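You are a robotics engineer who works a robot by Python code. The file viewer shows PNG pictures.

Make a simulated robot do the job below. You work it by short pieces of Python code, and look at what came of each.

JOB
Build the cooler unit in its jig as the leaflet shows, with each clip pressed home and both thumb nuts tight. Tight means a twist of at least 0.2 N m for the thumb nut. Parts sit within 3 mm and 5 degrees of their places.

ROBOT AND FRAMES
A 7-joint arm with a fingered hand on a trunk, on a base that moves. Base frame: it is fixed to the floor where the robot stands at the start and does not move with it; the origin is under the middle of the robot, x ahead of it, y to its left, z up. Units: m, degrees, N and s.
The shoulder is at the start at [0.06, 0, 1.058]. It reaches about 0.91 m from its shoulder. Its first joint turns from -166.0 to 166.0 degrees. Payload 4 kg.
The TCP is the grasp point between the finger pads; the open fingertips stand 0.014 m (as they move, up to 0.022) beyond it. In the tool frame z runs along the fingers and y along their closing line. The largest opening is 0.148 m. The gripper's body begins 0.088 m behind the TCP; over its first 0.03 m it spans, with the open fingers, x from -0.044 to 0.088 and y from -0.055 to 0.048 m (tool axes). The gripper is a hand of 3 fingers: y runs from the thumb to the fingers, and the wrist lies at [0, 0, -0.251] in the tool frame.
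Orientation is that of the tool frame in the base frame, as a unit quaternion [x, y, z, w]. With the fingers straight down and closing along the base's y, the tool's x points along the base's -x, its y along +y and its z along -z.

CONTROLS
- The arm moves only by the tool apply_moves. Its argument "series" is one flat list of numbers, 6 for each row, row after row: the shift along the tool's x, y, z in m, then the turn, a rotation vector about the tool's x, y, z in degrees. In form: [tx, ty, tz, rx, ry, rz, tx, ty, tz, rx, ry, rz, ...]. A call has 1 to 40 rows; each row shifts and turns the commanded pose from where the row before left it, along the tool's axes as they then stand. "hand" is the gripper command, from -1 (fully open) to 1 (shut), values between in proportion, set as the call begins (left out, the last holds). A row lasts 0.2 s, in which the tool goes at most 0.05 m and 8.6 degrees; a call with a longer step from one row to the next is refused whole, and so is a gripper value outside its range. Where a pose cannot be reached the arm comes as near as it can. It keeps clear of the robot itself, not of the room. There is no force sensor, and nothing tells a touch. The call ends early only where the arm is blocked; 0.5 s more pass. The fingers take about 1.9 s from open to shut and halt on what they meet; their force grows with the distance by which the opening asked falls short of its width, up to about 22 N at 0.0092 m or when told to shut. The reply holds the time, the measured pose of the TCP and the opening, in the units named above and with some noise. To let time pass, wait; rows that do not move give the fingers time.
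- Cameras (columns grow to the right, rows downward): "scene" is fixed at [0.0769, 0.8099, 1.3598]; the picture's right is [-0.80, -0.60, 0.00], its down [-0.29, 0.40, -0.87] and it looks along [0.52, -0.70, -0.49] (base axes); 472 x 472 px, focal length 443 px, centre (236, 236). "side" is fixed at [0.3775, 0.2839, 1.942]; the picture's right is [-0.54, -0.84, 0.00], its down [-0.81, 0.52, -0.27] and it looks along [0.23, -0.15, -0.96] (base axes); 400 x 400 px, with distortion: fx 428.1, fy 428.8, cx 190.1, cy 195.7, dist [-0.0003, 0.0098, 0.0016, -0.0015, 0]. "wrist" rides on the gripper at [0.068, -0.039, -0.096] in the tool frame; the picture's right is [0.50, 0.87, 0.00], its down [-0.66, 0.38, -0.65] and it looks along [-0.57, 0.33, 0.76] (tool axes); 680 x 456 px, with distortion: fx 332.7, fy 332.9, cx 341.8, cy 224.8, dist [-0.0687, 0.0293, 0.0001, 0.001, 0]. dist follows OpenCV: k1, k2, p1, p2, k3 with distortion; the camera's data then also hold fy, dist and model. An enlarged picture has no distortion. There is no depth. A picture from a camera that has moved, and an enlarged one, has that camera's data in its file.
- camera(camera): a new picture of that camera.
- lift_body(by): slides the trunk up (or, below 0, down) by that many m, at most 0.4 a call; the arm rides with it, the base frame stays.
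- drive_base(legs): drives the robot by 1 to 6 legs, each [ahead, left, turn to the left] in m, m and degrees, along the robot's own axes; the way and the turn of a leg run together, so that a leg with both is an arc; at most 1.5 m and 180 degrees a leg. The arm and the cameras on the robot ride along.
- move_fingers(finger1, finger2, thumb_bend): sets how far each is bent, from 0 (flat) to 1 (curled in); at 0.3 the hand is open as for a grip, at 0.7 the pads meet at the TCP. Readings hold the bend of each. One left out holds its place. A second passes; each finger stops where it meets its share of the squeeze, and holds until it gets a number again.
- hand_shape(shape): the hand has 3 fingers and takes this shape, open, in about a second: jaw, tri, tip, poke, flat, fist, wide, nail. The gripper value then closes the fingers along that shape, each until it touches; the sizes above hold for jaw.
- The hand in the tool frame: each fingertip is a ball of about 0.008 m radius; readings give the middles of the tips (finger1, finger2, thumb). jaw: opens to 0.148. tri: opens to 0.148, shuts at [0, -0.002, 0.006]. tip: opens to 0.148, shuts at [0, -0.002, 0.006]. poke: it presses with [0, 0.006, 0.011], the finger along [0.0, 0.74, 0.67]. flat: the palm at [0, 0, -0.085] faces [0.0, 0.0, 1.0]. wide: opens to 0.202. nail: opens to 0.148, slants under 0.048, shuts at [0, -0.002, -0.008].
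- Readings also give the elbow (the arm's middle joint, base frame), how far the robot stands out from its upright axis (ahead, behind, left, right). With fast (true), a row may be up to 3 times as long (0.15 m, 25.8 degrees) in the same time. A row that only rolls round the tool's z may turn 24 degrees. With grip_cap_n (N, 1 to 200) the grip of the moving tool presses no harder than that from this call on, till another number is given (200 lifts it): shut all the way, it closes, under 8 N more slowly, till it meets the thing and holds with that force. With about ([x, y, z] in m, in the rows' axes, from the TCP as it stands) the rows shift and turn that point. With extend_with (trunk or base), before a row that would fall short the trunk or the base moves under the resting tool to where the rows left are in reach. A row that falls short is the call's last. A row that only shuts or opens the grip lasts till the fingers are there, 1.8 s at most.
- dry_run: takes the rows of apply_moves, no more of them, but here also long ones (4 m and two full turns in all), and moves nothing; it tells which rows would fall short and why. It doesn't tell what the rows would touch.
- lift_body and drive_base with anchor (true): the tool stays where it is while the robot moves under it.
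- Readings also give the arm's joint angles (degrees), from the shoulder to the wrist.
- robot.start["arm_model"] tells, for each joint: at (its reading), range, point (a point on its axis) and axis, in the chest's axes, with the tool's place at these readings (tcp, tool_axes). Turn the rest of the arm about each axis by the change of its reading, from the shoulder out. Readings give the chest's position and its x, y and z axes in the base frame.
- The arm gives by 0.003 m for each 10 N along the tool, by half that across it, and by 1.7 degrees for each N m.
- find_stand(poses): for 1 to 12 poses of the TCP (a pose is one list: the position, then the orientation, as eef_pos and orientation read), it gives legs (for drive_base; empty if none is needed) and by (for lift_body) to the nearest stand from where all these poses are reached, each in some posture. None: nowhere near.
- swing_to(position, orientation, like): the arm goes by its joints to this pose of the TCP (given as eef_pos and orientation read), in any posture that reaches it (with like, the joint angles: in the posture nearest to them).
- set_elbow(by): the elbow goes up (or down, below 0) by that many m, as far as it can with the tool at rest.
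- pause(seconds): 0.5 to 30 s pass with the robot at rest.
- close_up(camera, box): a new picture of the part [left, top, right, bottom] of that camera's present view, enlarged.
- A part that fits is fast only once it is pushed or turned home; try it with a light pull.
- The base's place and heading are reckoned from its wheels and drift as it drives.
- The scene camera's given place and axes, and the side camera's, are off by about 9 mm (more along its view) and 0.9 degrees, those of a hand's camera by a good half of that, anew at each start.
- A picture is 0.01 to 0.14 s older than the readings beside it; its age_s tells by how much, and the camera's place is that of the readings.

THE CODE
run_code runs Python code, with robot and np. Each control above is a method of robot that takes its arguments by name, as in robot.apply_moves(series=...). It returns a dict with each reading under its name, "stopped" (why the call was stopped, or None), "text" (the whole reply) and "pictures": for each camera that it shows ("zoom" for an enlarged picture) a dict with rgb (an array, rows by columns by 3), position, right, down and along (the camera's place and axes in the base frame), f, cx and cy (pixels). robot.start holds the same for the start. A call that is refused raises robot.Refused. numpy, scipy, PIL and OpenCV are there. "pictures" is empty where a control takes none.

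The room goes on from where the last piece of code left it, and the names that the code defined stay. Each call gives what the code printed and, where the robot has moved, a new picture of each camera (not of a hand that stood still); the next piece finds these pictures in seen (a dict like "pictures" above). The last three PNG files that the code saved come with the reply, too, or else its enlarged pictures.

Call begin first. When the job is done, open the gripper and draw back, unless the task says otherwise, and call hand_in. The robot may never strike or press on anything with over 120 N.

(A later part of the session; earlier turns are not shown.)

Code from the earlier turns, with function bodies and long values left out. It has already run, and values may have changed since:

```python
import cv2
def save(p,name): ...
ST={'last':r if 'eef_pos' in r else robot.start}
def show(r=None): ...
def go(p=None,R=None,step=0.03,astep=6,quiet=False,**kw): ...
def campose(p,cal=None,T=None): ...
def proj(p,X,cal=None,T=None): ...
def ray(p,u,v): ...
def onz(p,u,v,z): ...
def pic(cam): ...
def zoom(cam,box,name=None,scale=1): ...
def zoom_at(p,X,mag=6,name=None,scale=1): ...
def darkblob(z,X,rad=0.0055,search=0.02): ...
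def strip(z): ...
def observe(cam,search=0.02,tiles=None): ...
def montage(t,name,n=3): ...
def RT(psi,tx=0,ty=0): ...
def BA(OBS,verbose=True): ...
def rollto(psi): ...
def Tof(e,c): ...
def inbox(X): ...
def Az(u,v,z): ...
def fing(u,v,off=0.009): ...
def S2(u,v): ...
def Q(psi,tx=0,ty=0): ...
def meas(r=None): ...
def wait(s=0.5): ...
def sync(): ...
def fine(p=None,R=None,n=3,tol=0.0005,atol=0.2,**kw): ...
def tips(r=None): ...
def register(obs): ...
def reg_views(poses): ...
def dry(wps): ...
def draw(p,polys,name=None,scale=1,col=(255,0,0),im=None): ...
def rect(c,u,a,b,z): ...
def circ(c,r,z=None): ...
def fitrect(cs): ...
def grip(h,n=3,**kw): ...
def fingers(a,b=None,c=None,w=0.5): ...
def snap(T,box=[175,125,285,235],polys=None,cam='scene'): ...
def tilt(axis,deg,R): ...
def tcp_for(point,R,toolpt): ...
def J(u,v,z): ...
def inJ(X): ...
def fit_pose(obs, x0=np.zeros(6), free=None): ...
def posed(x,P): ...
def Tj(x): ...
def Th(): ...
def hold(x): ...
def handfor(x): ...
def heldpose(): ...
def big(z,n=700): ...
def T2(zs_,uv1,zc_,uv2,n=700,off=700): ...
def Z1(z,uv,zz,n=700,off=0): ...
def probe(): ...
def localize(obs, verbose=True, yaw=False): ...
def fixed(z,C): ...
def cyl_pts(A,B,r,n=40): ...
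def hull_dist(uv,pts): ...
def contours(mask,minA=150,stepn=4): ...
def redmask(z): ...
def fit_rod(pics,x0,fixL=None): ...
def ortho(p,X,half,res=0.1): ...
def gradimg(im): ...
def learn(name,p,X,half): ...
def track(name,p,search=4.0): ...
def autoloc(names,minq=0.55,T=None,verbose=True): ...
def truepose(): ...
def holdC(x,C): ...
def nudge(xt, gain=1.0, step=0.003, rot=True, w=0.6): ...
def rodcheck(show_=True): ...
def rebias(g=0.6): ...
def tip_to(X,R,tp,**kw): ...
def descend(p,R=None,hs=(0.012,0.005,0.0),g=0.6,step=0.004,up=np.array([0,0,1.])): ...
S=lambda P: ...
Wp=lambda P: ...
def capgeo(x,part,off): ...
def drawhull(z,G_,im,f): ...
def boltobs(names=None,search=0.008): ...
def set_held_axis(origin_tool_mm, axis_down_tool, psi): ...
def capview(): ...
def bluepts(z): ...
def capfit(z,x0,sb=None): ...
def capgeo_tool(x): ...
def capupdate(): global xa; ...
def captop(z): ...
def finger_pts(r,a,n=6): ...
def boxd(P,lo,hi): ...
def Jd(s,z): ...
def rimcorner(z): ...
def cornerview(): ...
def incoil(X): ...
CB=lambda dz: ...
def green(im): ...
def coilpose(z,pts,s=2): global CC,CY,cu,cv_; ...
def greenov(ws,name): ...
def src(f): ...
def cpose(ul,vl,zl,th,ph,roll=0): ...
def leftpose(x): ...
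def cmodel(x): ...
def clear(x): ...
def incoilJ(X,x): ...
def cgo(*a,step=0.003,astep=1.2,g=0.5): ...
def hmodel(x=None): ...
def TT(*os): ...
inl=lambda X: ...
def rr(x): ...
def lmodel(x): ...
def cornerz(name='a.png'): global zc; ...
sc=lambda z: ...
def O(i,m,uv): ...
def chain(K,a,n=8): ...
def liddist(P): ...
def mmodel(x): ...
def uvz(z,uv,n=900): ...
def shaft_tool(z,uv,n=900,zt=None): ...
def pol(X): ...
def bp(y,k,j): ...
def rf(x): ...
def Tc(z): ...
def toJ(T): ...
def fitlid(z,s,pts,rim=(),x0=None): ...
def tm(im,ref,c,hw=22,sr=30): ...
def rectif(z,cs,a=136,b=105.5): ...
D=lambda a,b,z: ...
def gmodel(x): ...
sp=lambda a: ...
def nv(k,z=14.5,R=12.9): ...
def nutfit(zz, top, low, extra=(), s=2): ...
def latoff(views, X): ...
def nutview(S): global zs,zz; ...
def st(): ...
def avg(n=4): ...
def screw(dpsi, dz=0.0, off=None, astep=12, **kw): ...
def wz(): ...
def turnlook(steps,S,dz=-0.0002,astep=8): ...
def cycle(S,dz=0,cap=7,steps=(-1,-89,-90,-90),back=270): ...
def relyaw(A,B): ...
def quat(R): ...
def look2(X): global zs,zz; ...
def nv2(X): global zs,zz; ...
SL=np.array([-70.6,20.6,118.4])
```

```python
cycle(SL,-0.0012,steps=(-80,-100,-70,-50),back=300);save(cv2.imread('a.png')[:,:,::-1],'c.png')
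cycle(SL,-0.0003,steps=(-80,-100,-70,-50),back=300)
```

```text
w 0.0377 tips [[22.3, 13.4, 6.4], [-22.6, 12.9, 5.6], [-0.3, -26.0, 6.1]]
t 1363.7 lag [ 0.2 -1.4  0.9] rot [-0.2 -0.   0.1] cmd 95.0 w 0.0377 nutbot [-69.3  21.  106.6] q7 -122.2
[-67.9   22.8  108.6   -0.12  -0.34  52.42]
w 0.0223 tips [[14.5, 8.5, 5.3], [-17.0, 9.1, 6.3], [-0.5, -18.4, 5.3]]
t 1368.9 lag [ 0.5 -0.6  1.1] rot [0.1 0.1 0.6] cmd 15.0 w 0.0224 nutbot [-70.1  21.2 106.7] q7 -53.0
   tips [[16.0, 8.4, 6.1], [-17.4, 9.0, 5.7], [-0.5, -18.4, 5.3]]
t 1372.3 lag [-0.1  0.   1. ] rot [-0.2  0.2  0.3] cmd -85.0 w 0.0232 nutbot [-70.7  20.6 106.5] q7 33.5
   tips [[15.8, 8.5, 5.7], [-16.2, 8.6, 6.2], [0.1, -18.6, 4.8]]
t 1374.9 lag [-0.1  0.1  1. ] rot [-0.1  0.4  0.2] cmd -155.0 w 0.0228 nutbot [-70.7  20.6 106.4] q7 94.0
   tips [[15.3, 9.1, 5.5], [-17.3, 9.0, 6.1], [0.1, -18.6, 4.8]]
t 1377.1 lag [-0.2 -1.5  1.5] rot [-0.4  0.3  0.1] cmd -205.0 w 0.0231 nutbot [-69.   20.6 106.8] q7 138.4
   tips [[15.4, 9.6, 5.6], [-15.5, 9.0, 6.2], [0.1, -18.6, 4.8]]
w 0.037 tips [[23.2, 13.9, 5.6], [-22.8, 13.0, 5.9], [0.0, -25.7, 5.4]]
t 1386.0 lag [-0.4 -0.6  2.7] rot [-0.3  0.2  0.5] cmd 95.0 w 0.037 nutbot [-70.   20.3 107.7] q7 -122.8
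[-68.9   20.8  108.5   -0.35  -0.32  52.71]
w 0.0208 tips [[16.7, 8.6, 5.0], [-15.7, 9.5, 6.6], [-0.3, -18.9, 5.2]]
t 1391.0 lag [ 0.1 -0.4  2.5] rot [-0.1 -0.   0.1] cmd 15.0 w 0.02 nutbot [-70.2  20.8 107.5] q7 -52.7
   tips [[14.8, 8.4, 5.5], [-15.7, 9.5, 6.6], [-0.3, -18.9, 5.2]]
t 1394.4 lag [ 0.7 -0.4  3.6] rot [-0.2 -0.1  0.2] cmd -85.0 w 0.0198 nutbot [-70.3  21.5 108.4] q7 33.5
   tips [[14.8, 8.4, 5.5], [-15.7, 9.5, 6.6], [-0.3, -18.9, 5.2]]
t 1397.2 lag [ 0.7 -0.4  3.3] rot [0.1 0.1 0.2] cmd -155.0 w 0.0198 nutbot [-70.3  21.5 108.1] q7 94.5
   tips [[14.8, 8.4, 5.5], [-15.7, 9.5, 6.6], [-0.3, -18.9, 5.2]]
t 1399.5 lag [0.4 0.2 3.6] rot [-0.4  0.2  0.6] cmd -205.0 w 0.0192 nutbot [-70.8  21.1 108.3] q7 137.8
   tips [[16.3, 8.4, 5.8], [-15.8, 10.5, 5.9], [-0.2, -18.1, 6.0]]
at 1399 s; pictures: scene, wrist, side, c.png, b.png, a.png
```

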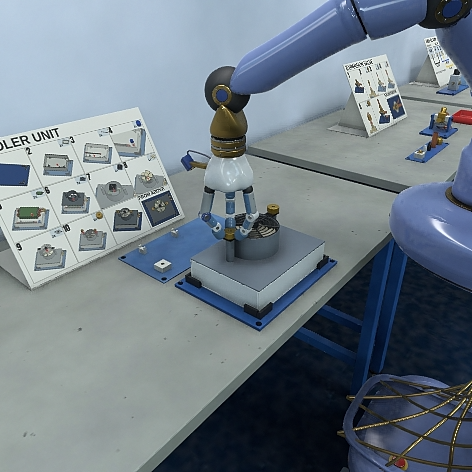

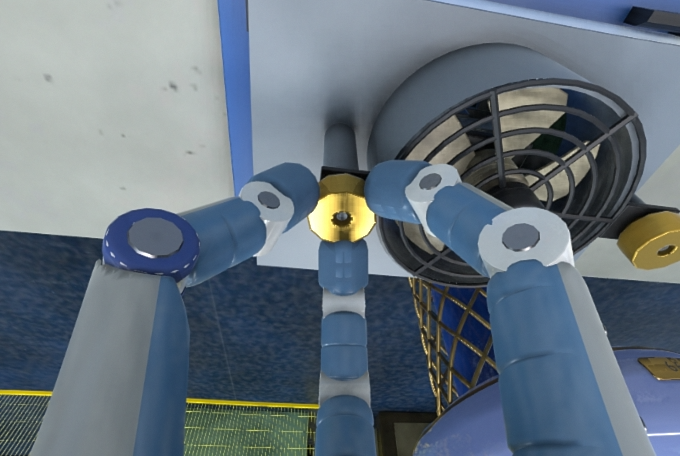

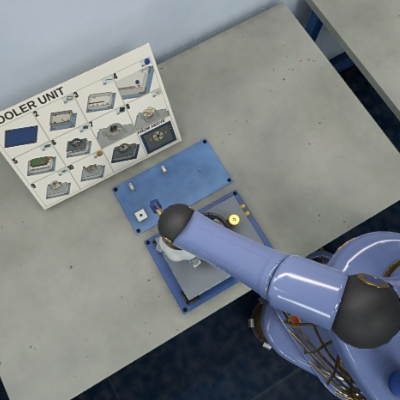

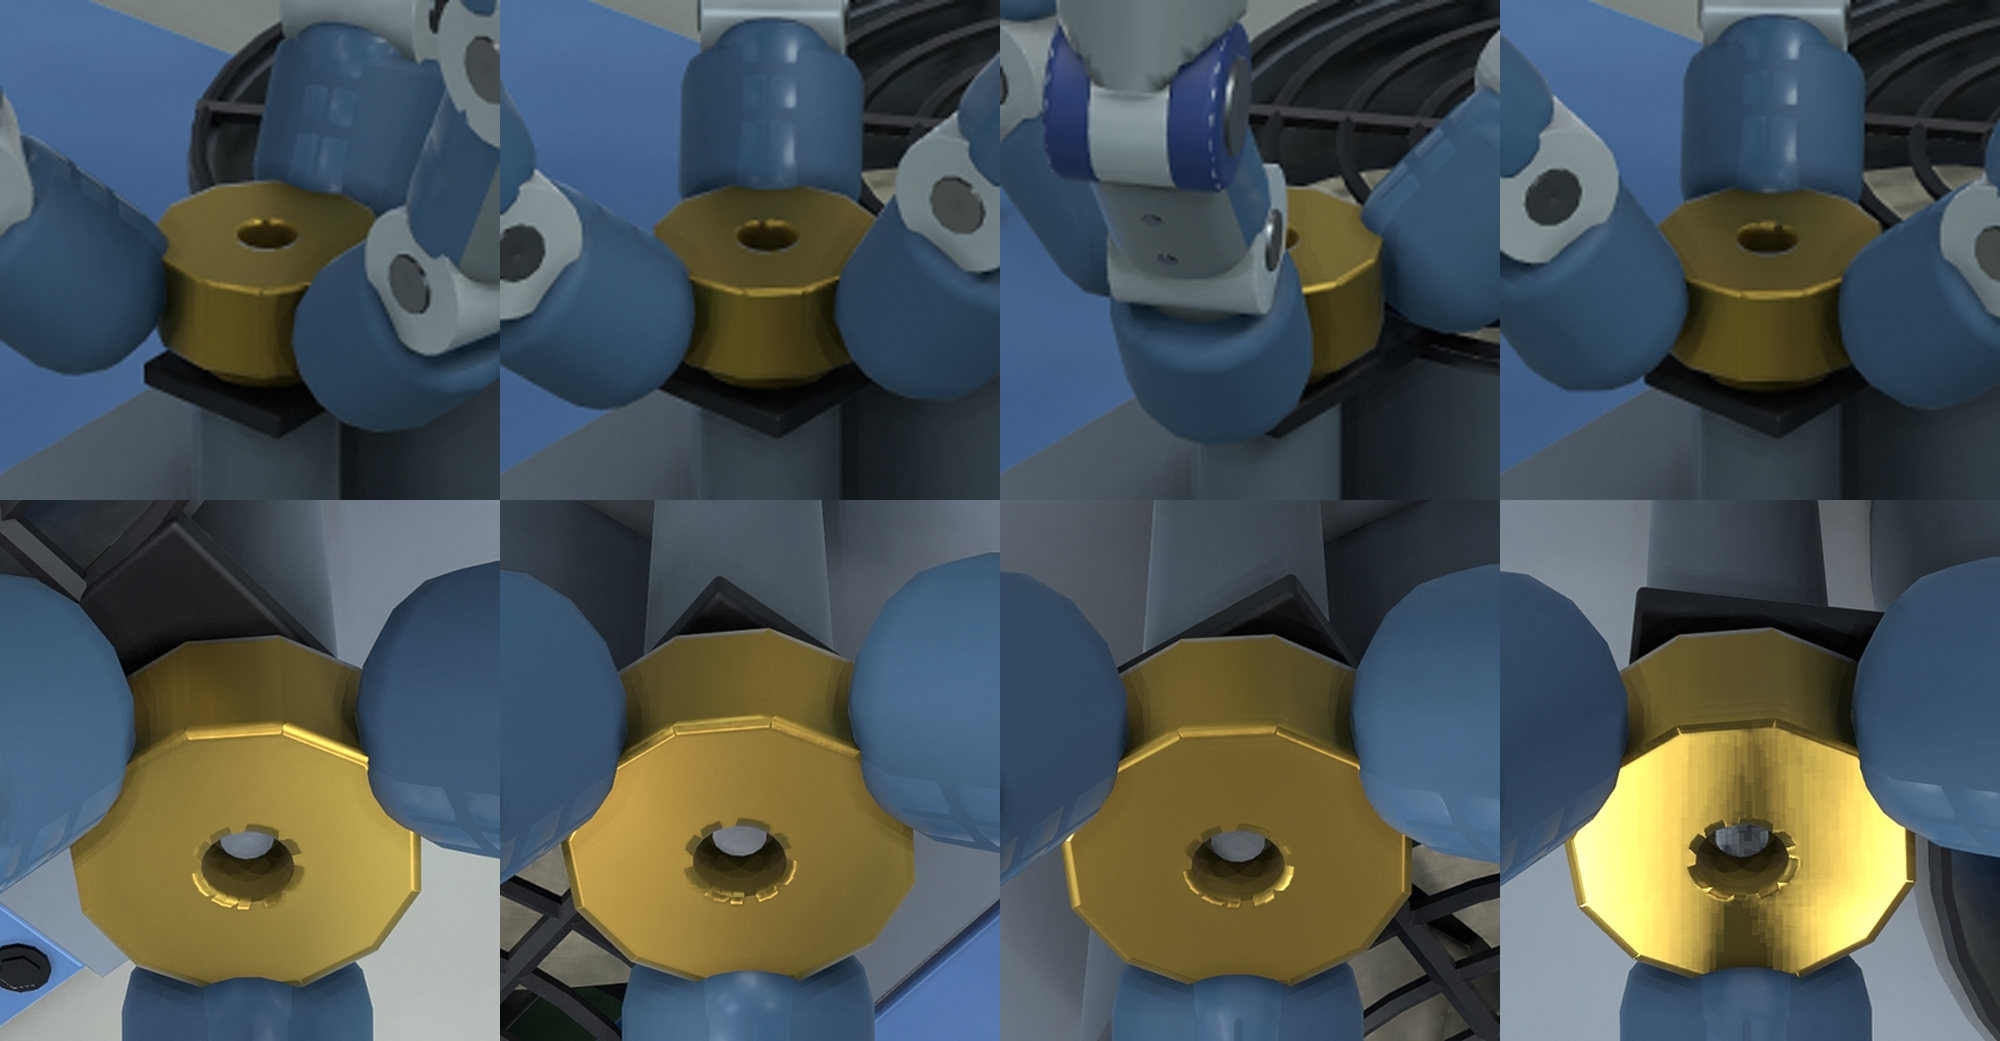

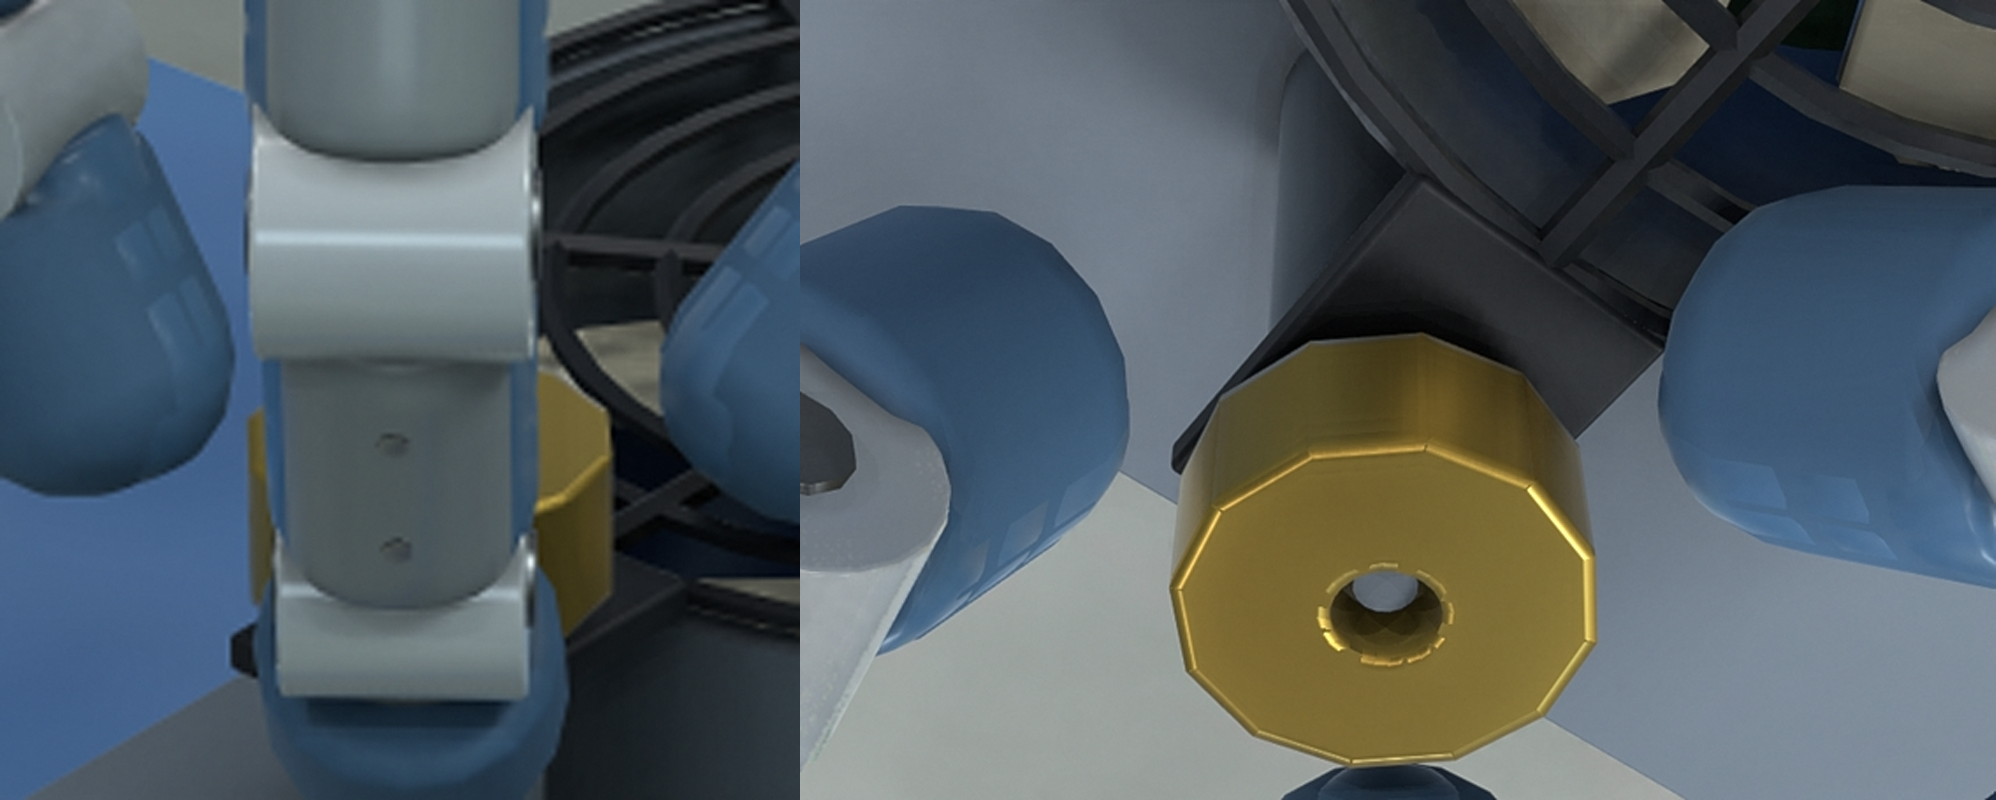

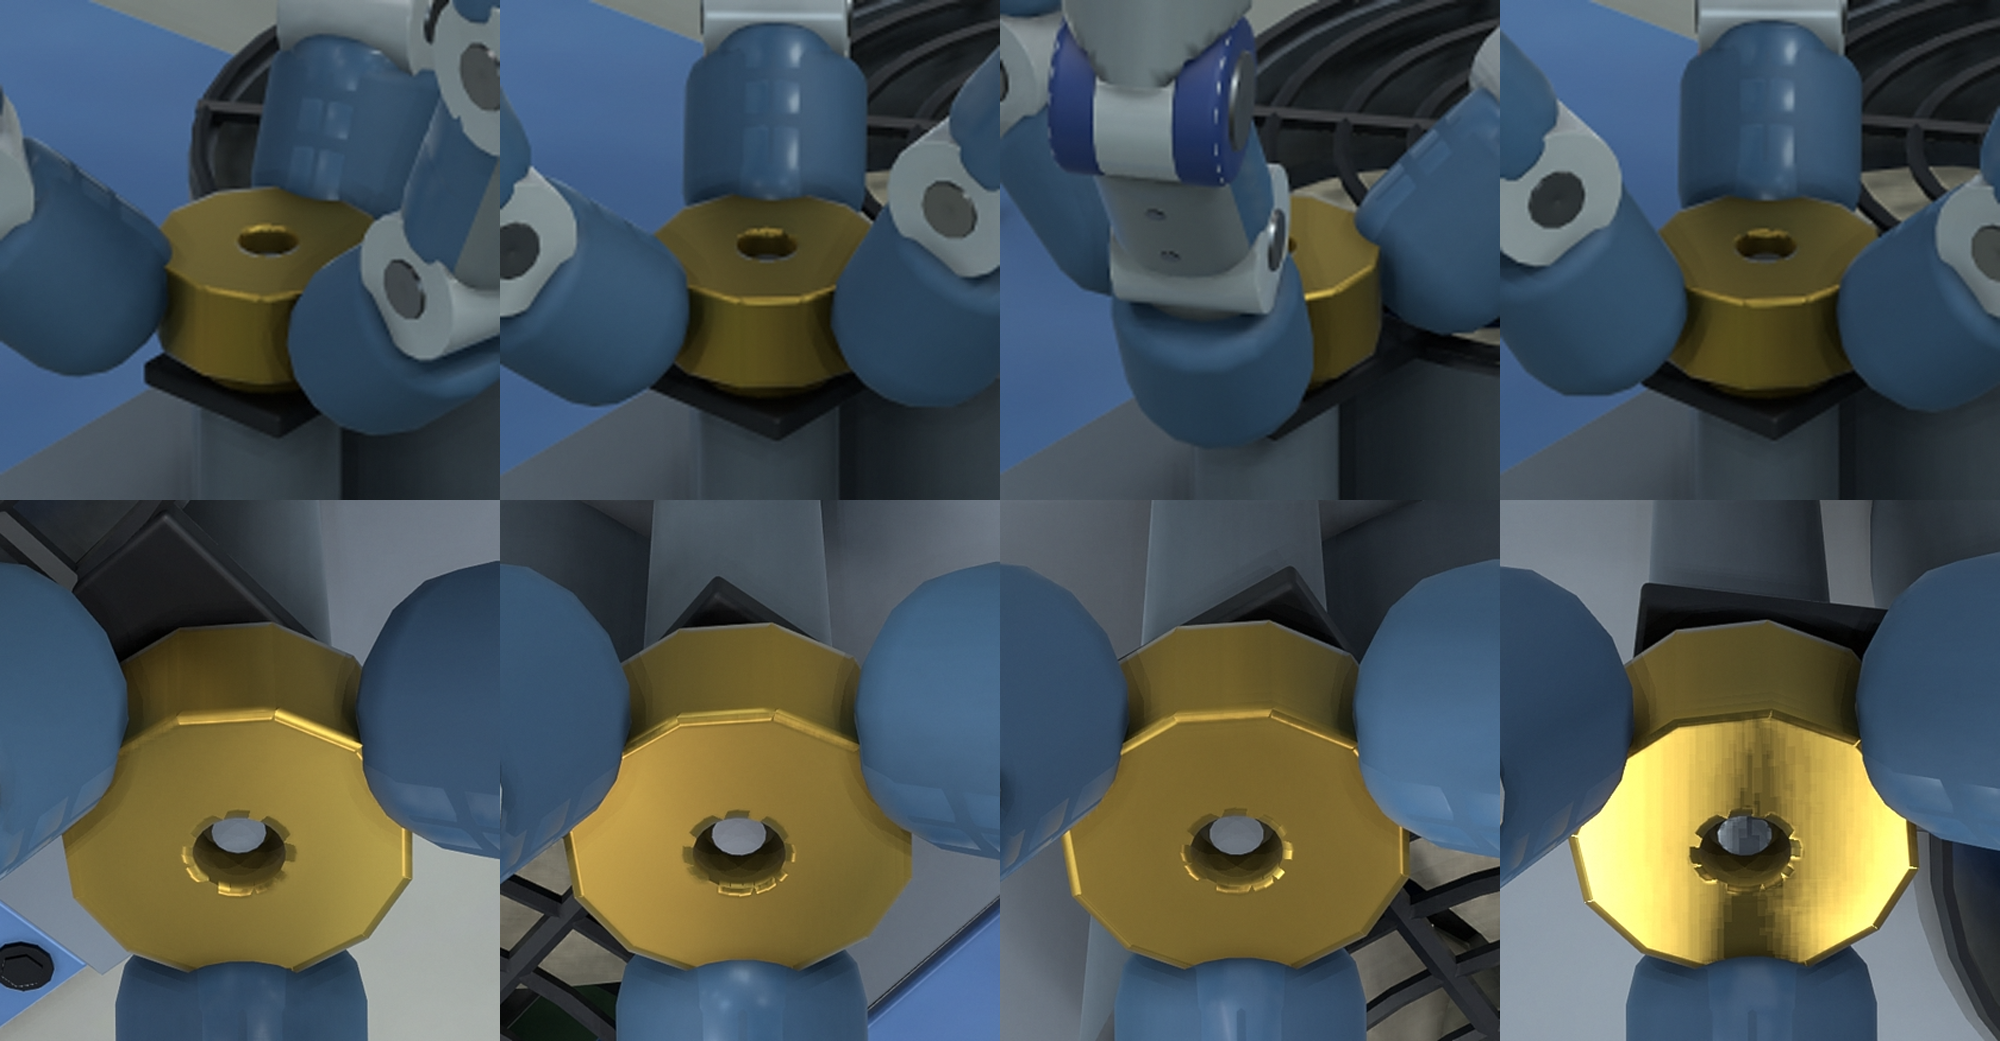

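```python
grip(0.5)
go(ST['p']+[0,0,0.008],quiet=True)
screw(120,astep=12);screw(120,astep=12)
go(ST['p']+[0,0,-0.005],step=0.002,quiet=True);avg(1)
go(ST['p']+[0,0,-0.002],step=0.002,quiet=True);avg(1);nutview(SL)
```

```text
w 0.0391 tips [[23.0, 13.8, 6.6], [-23.0, 12.9, 5.5], [-0.4, -26.7, 5.4]]
t 1409.1 lag [ 1.1 -1.6  2.2] rot [-0.4  0.4  0.1] cmd 35.0 w 0.0391 nutbot [-69.   21.8 109.9] q7 -71.2
t 1410.1 lag [-0.1 -0.5  2. ] rot [-0.3  0.3  0.1] cmd 35.0 w 0.0391 nutbot [-70.1  20.6 107.7] q7 -71.1
[-67.8   20.2  109.3   -0.32  -0.37  -7.6 ]
at 1410 s; pictures: scene, wrist, side, a.png
```

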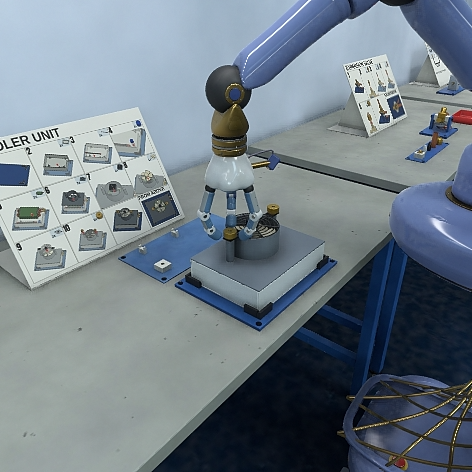

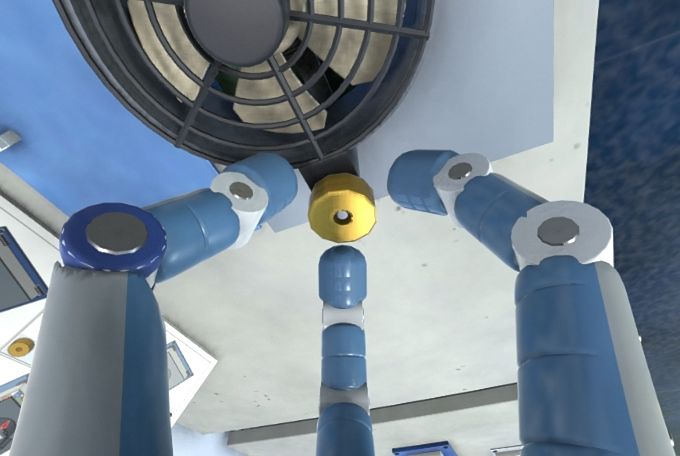

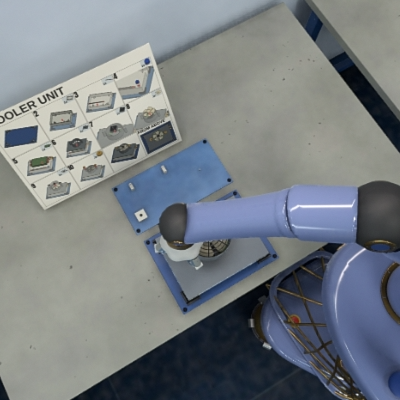

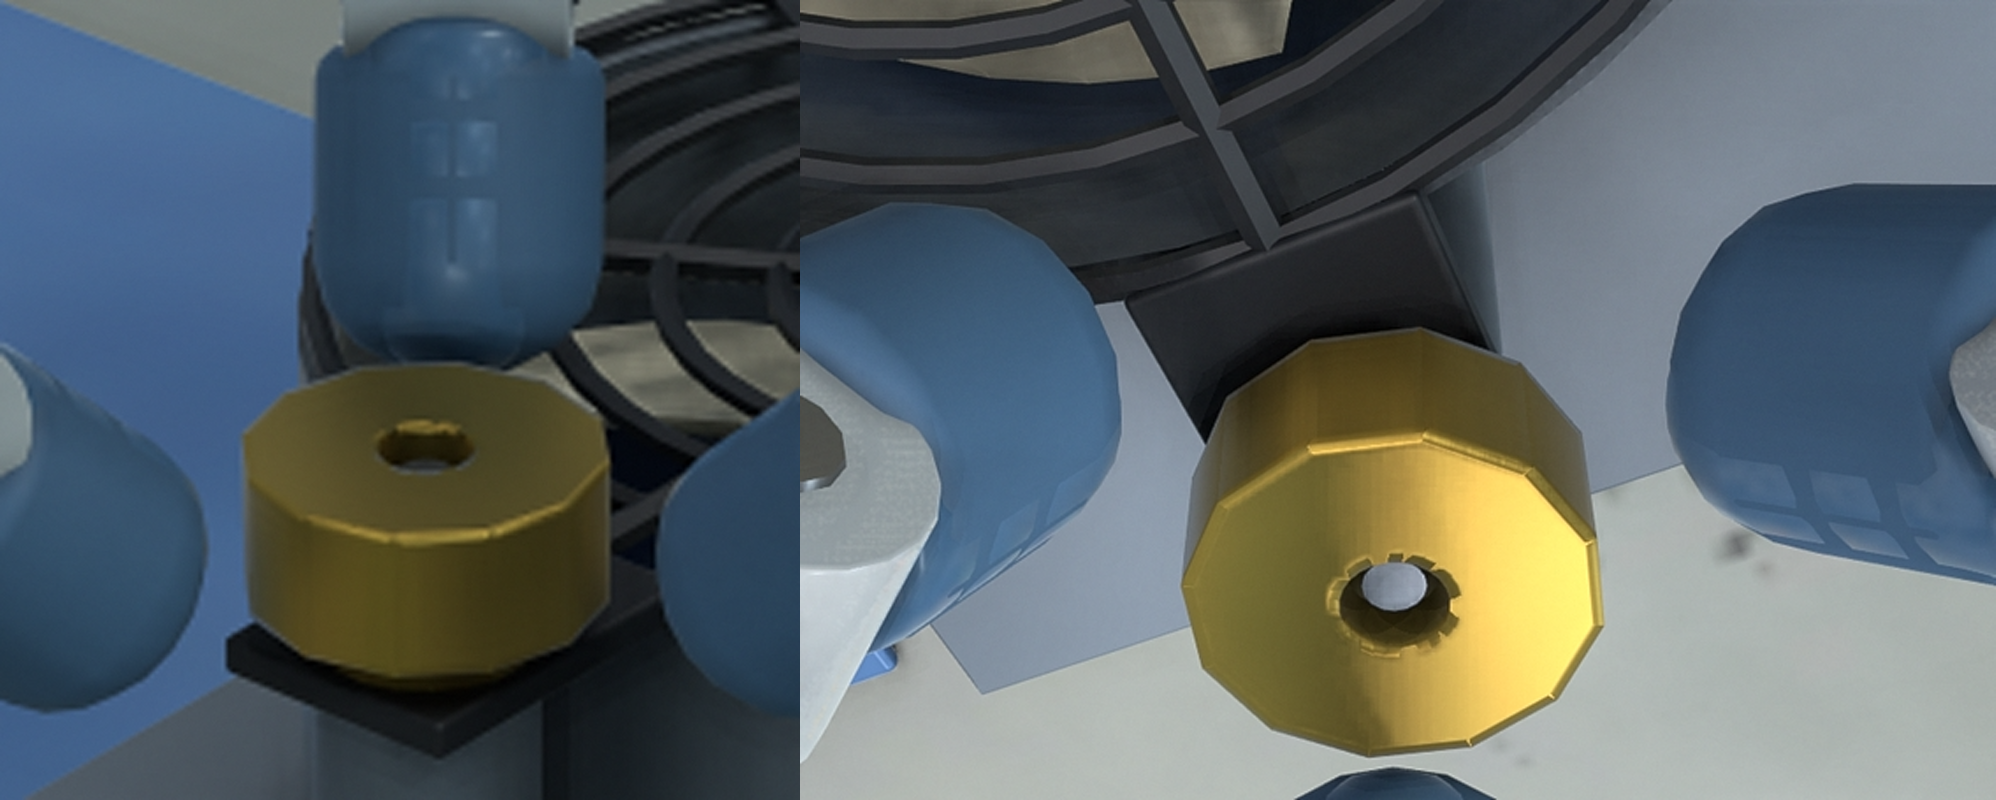

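```python
go(ST['p']+[0,0,-0.0027],step=0.002,quiet=True);avg(1);nutview(SL);save(cv2.imread('a.png')[:,:,::-1],'b.png')
grip(1,grip_cap_n=12)
turnlook((-10,-16,-16,-16),SL,dz=0,astep=4)
```

```text
t 1411.2 lag [-0.1 -1.2  4.5] rot [-0.3  0.3  0.1] cmd 35.0 w 0.0391 nutbot [-69.4  20.6 107.5] q7 -71.1
[-68.8   18.6  107.7   -0.32  -0.45  -7.61]
w 0.0214 tips [[15.7, 9.4, 5.3], [-15.4, 10.6, 6.2], [0.5, -19.0, 5.3]]
t 1415.1 lag [-0.6  0.6  2.4] rot [-0.2  0.3  0.3] cmd 25.0 w 0.0222 nutbot [-71.2  20.1 105.4] q7 -62.4
   tips [[15.0, 8.0, 5.1], [-15.8, 8.4, 5.7], [-0.4, -17.9, 5.8]]
t 1416.7 lag [-0.4  0.5  2.4] rot [-0.   0.3  0.3] cmd 9.0 w 0.0222 nutbot [-71.2  20.2 105.4] q7 -48.6
   tips [[15.0, 8.0, 5.1], [-15.8, 8.4, 5.7], [-0.4, -17.9, 5.8]]
t 1418.3 lag [-0.1  0.3  2.3] rot [0.  0.2 0.5] cmd -7.0 w 0.0222 nutbot [-70.9  20.6 105.3] q7 -35.1
   tips [[15.0, 8.0, 5.1], [-15.8, 8.4, 5.7], [-0.4, -17.9, 5.8]]
t 1419.9 lag [-0.1 -0.4  3. ] rot [-0.2  0.2  0.6] cmd -23.0 w 0.0223 nutbot [-70.2  20.7 106. ] q7 -20.8
   tips [[15.0, 8.0, 5.1], [-16.0, 10.3, 6.0], [-0.4, -17.9, 5.8]]
at 1420 s; pictures: scene, wrist, side, b.png, a.png
```

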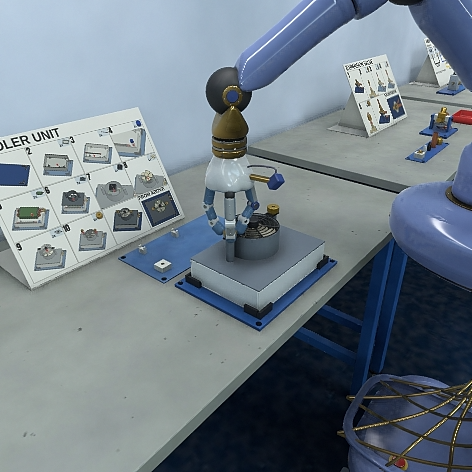

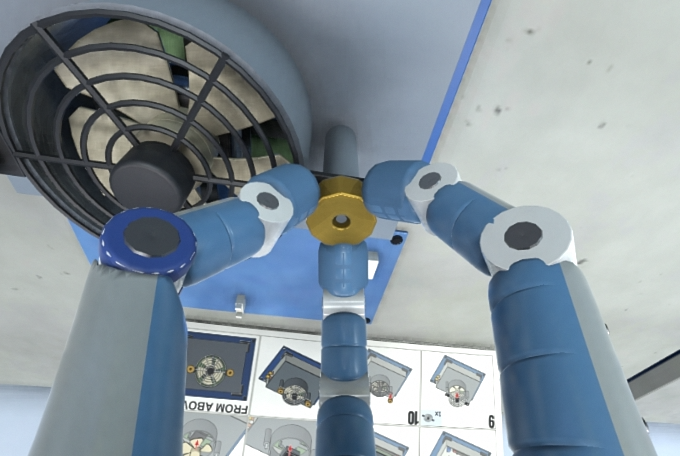

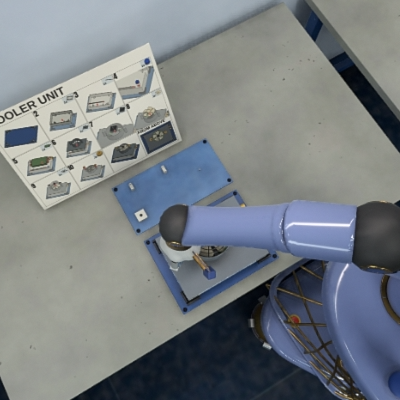

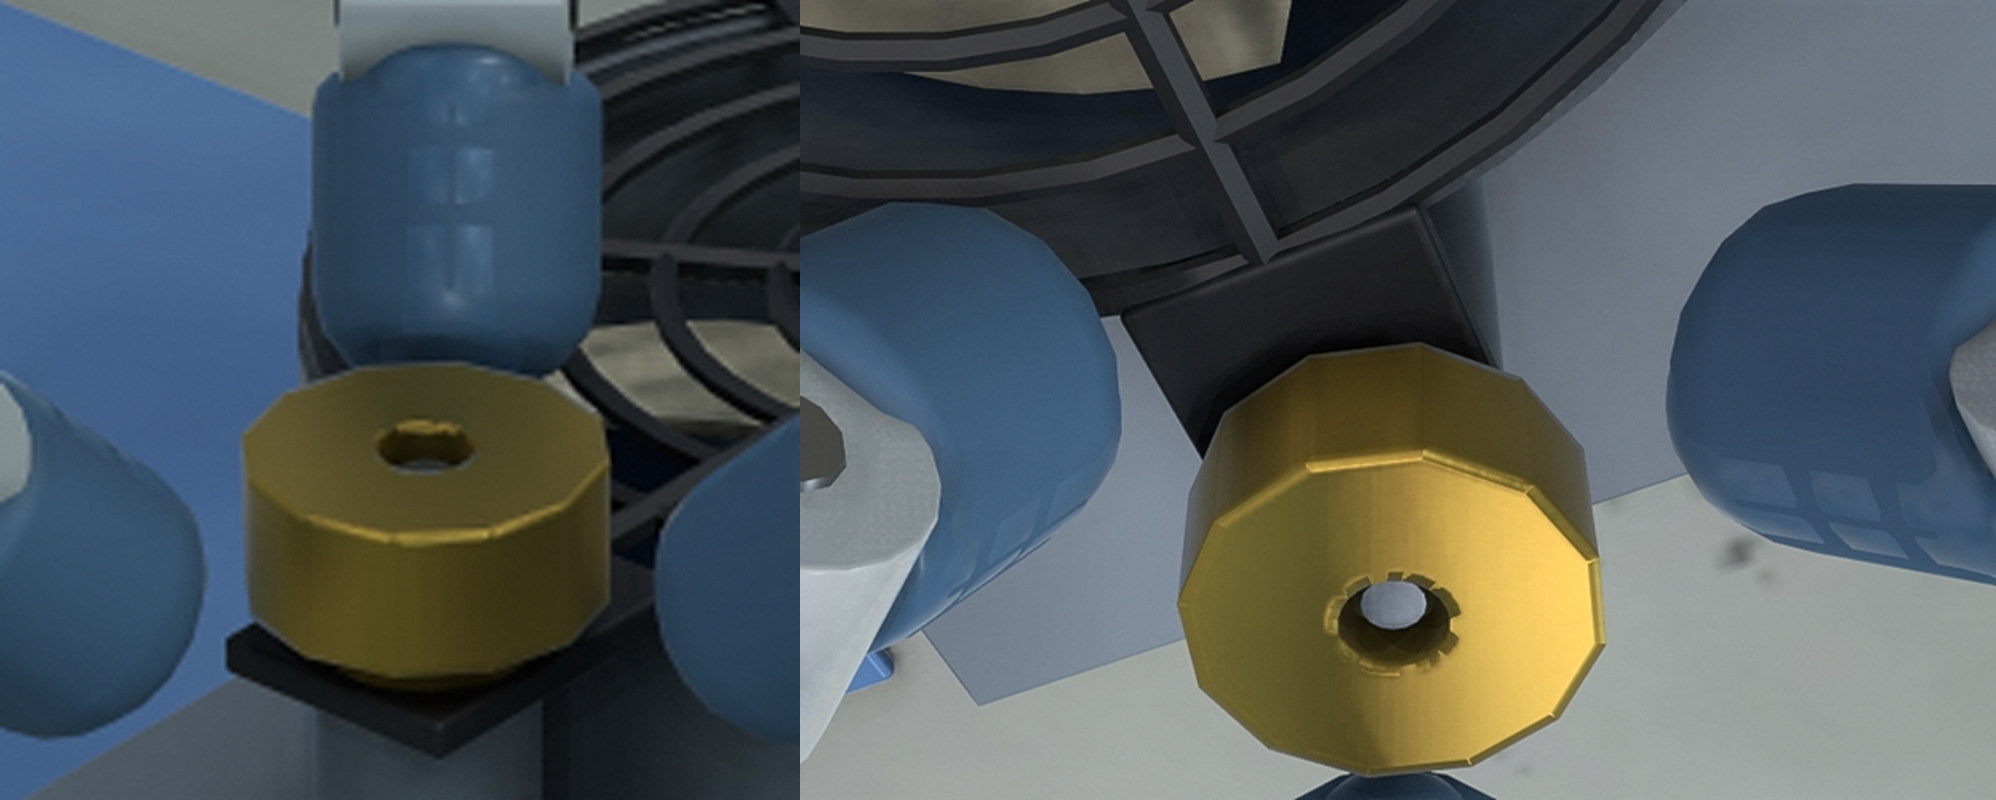

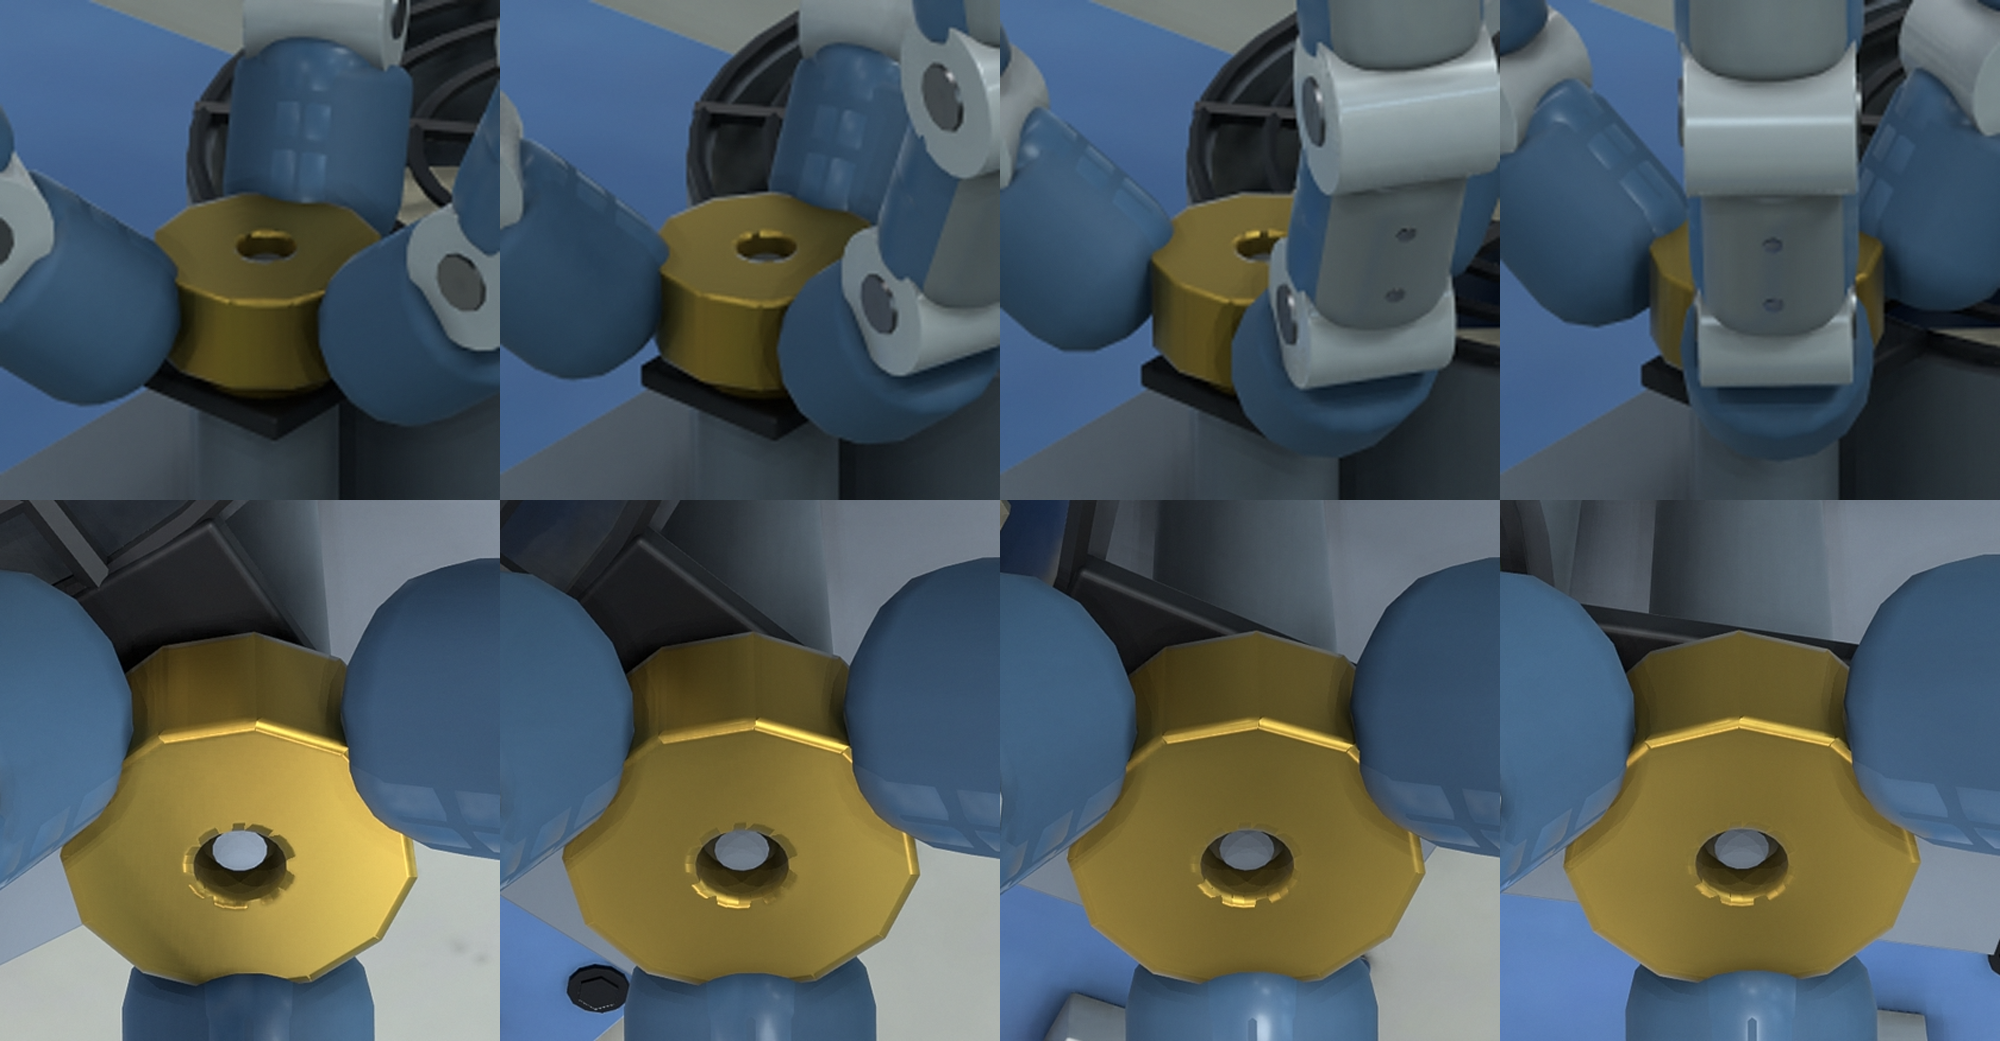

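```python
grip(0.5);screw(15,astep=8,dz=-0.0008);avg(1);nutview(SL);save(cv2.imread('a.png')[:,:,::-1],'b.png')
grip(1,grip_cap_n=200)
turnlook((-10,-10,-10,-10),SL,dz=0,astep=4)
```

```text
w 0.0389 tips [[23.3, 14.1, 5.8], [-22.8, 14.4, 5.7], [0.3, -27.3, 5.6]]
t 1423.6 lag [0.9 0.7 2.1] rot [-0.2  0.1  0.2] cmd -8.0 w 0.0389 nutbot [-71.4  21.6 104.3] q7 -33.4
[-69.9   20.4  105.7   -0.11  -0.3  -50.56]
w 0.0227 tips [[16.3, 9.1, 4.8], [-15.4, 9.3, 4.3], [-0.2, -16.6, 4.2]]
t 1427.6 lag [ 1.8 -1.4  1.4] rot [-0.2  0.   0.5] cmd -18.0 w 0.0227 nutbot [-69.3  22.5 103.6] q7 -25.0
   tips [[16.1, 7.9, 5.2], [-14.5, 10.1, 4.6], [-0.2, -16.6, 4.2]]
t 1429.0 lag [ 1.5 -1.3  1.4] rot [-0.2  0.1  0.8] cmd -28.0 w 0.0227 nutbot [-69.4  22.3 103.6] q7 -16.5
   tips [[16.1, 7.9, 5.2], [-14.8, 8.8, 5.4], [-0.2, -16.6, 4.2]]
t 1430.4 lag [ 1.5 -1.5  1.2] rot [-0.3  0.2  0.9] cmd -38.0 w 0.0227 nutbot [-69.1  22.2 103.4] q7 -8.0
   tips [[16.3, 9.0, 5.2], [-14.8, 8.8, 5.4], [-0.2, -16.6, 4.2]]
t 1431.9 lag [ 1.2 -1.5  1.4] rot [-0.3  0.1  1. ] cmd -48.0 w 0.0229 nutbot [-69.1  22.  103.6] q7 0.7
   tips [[16.3, 9.0, 5.2], [-14.8, 8.8, 5.4], [-0.2, -16.6, 4.2]]
at 1432 s; pictures: scene, wrist, side, b.png, a.png
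```

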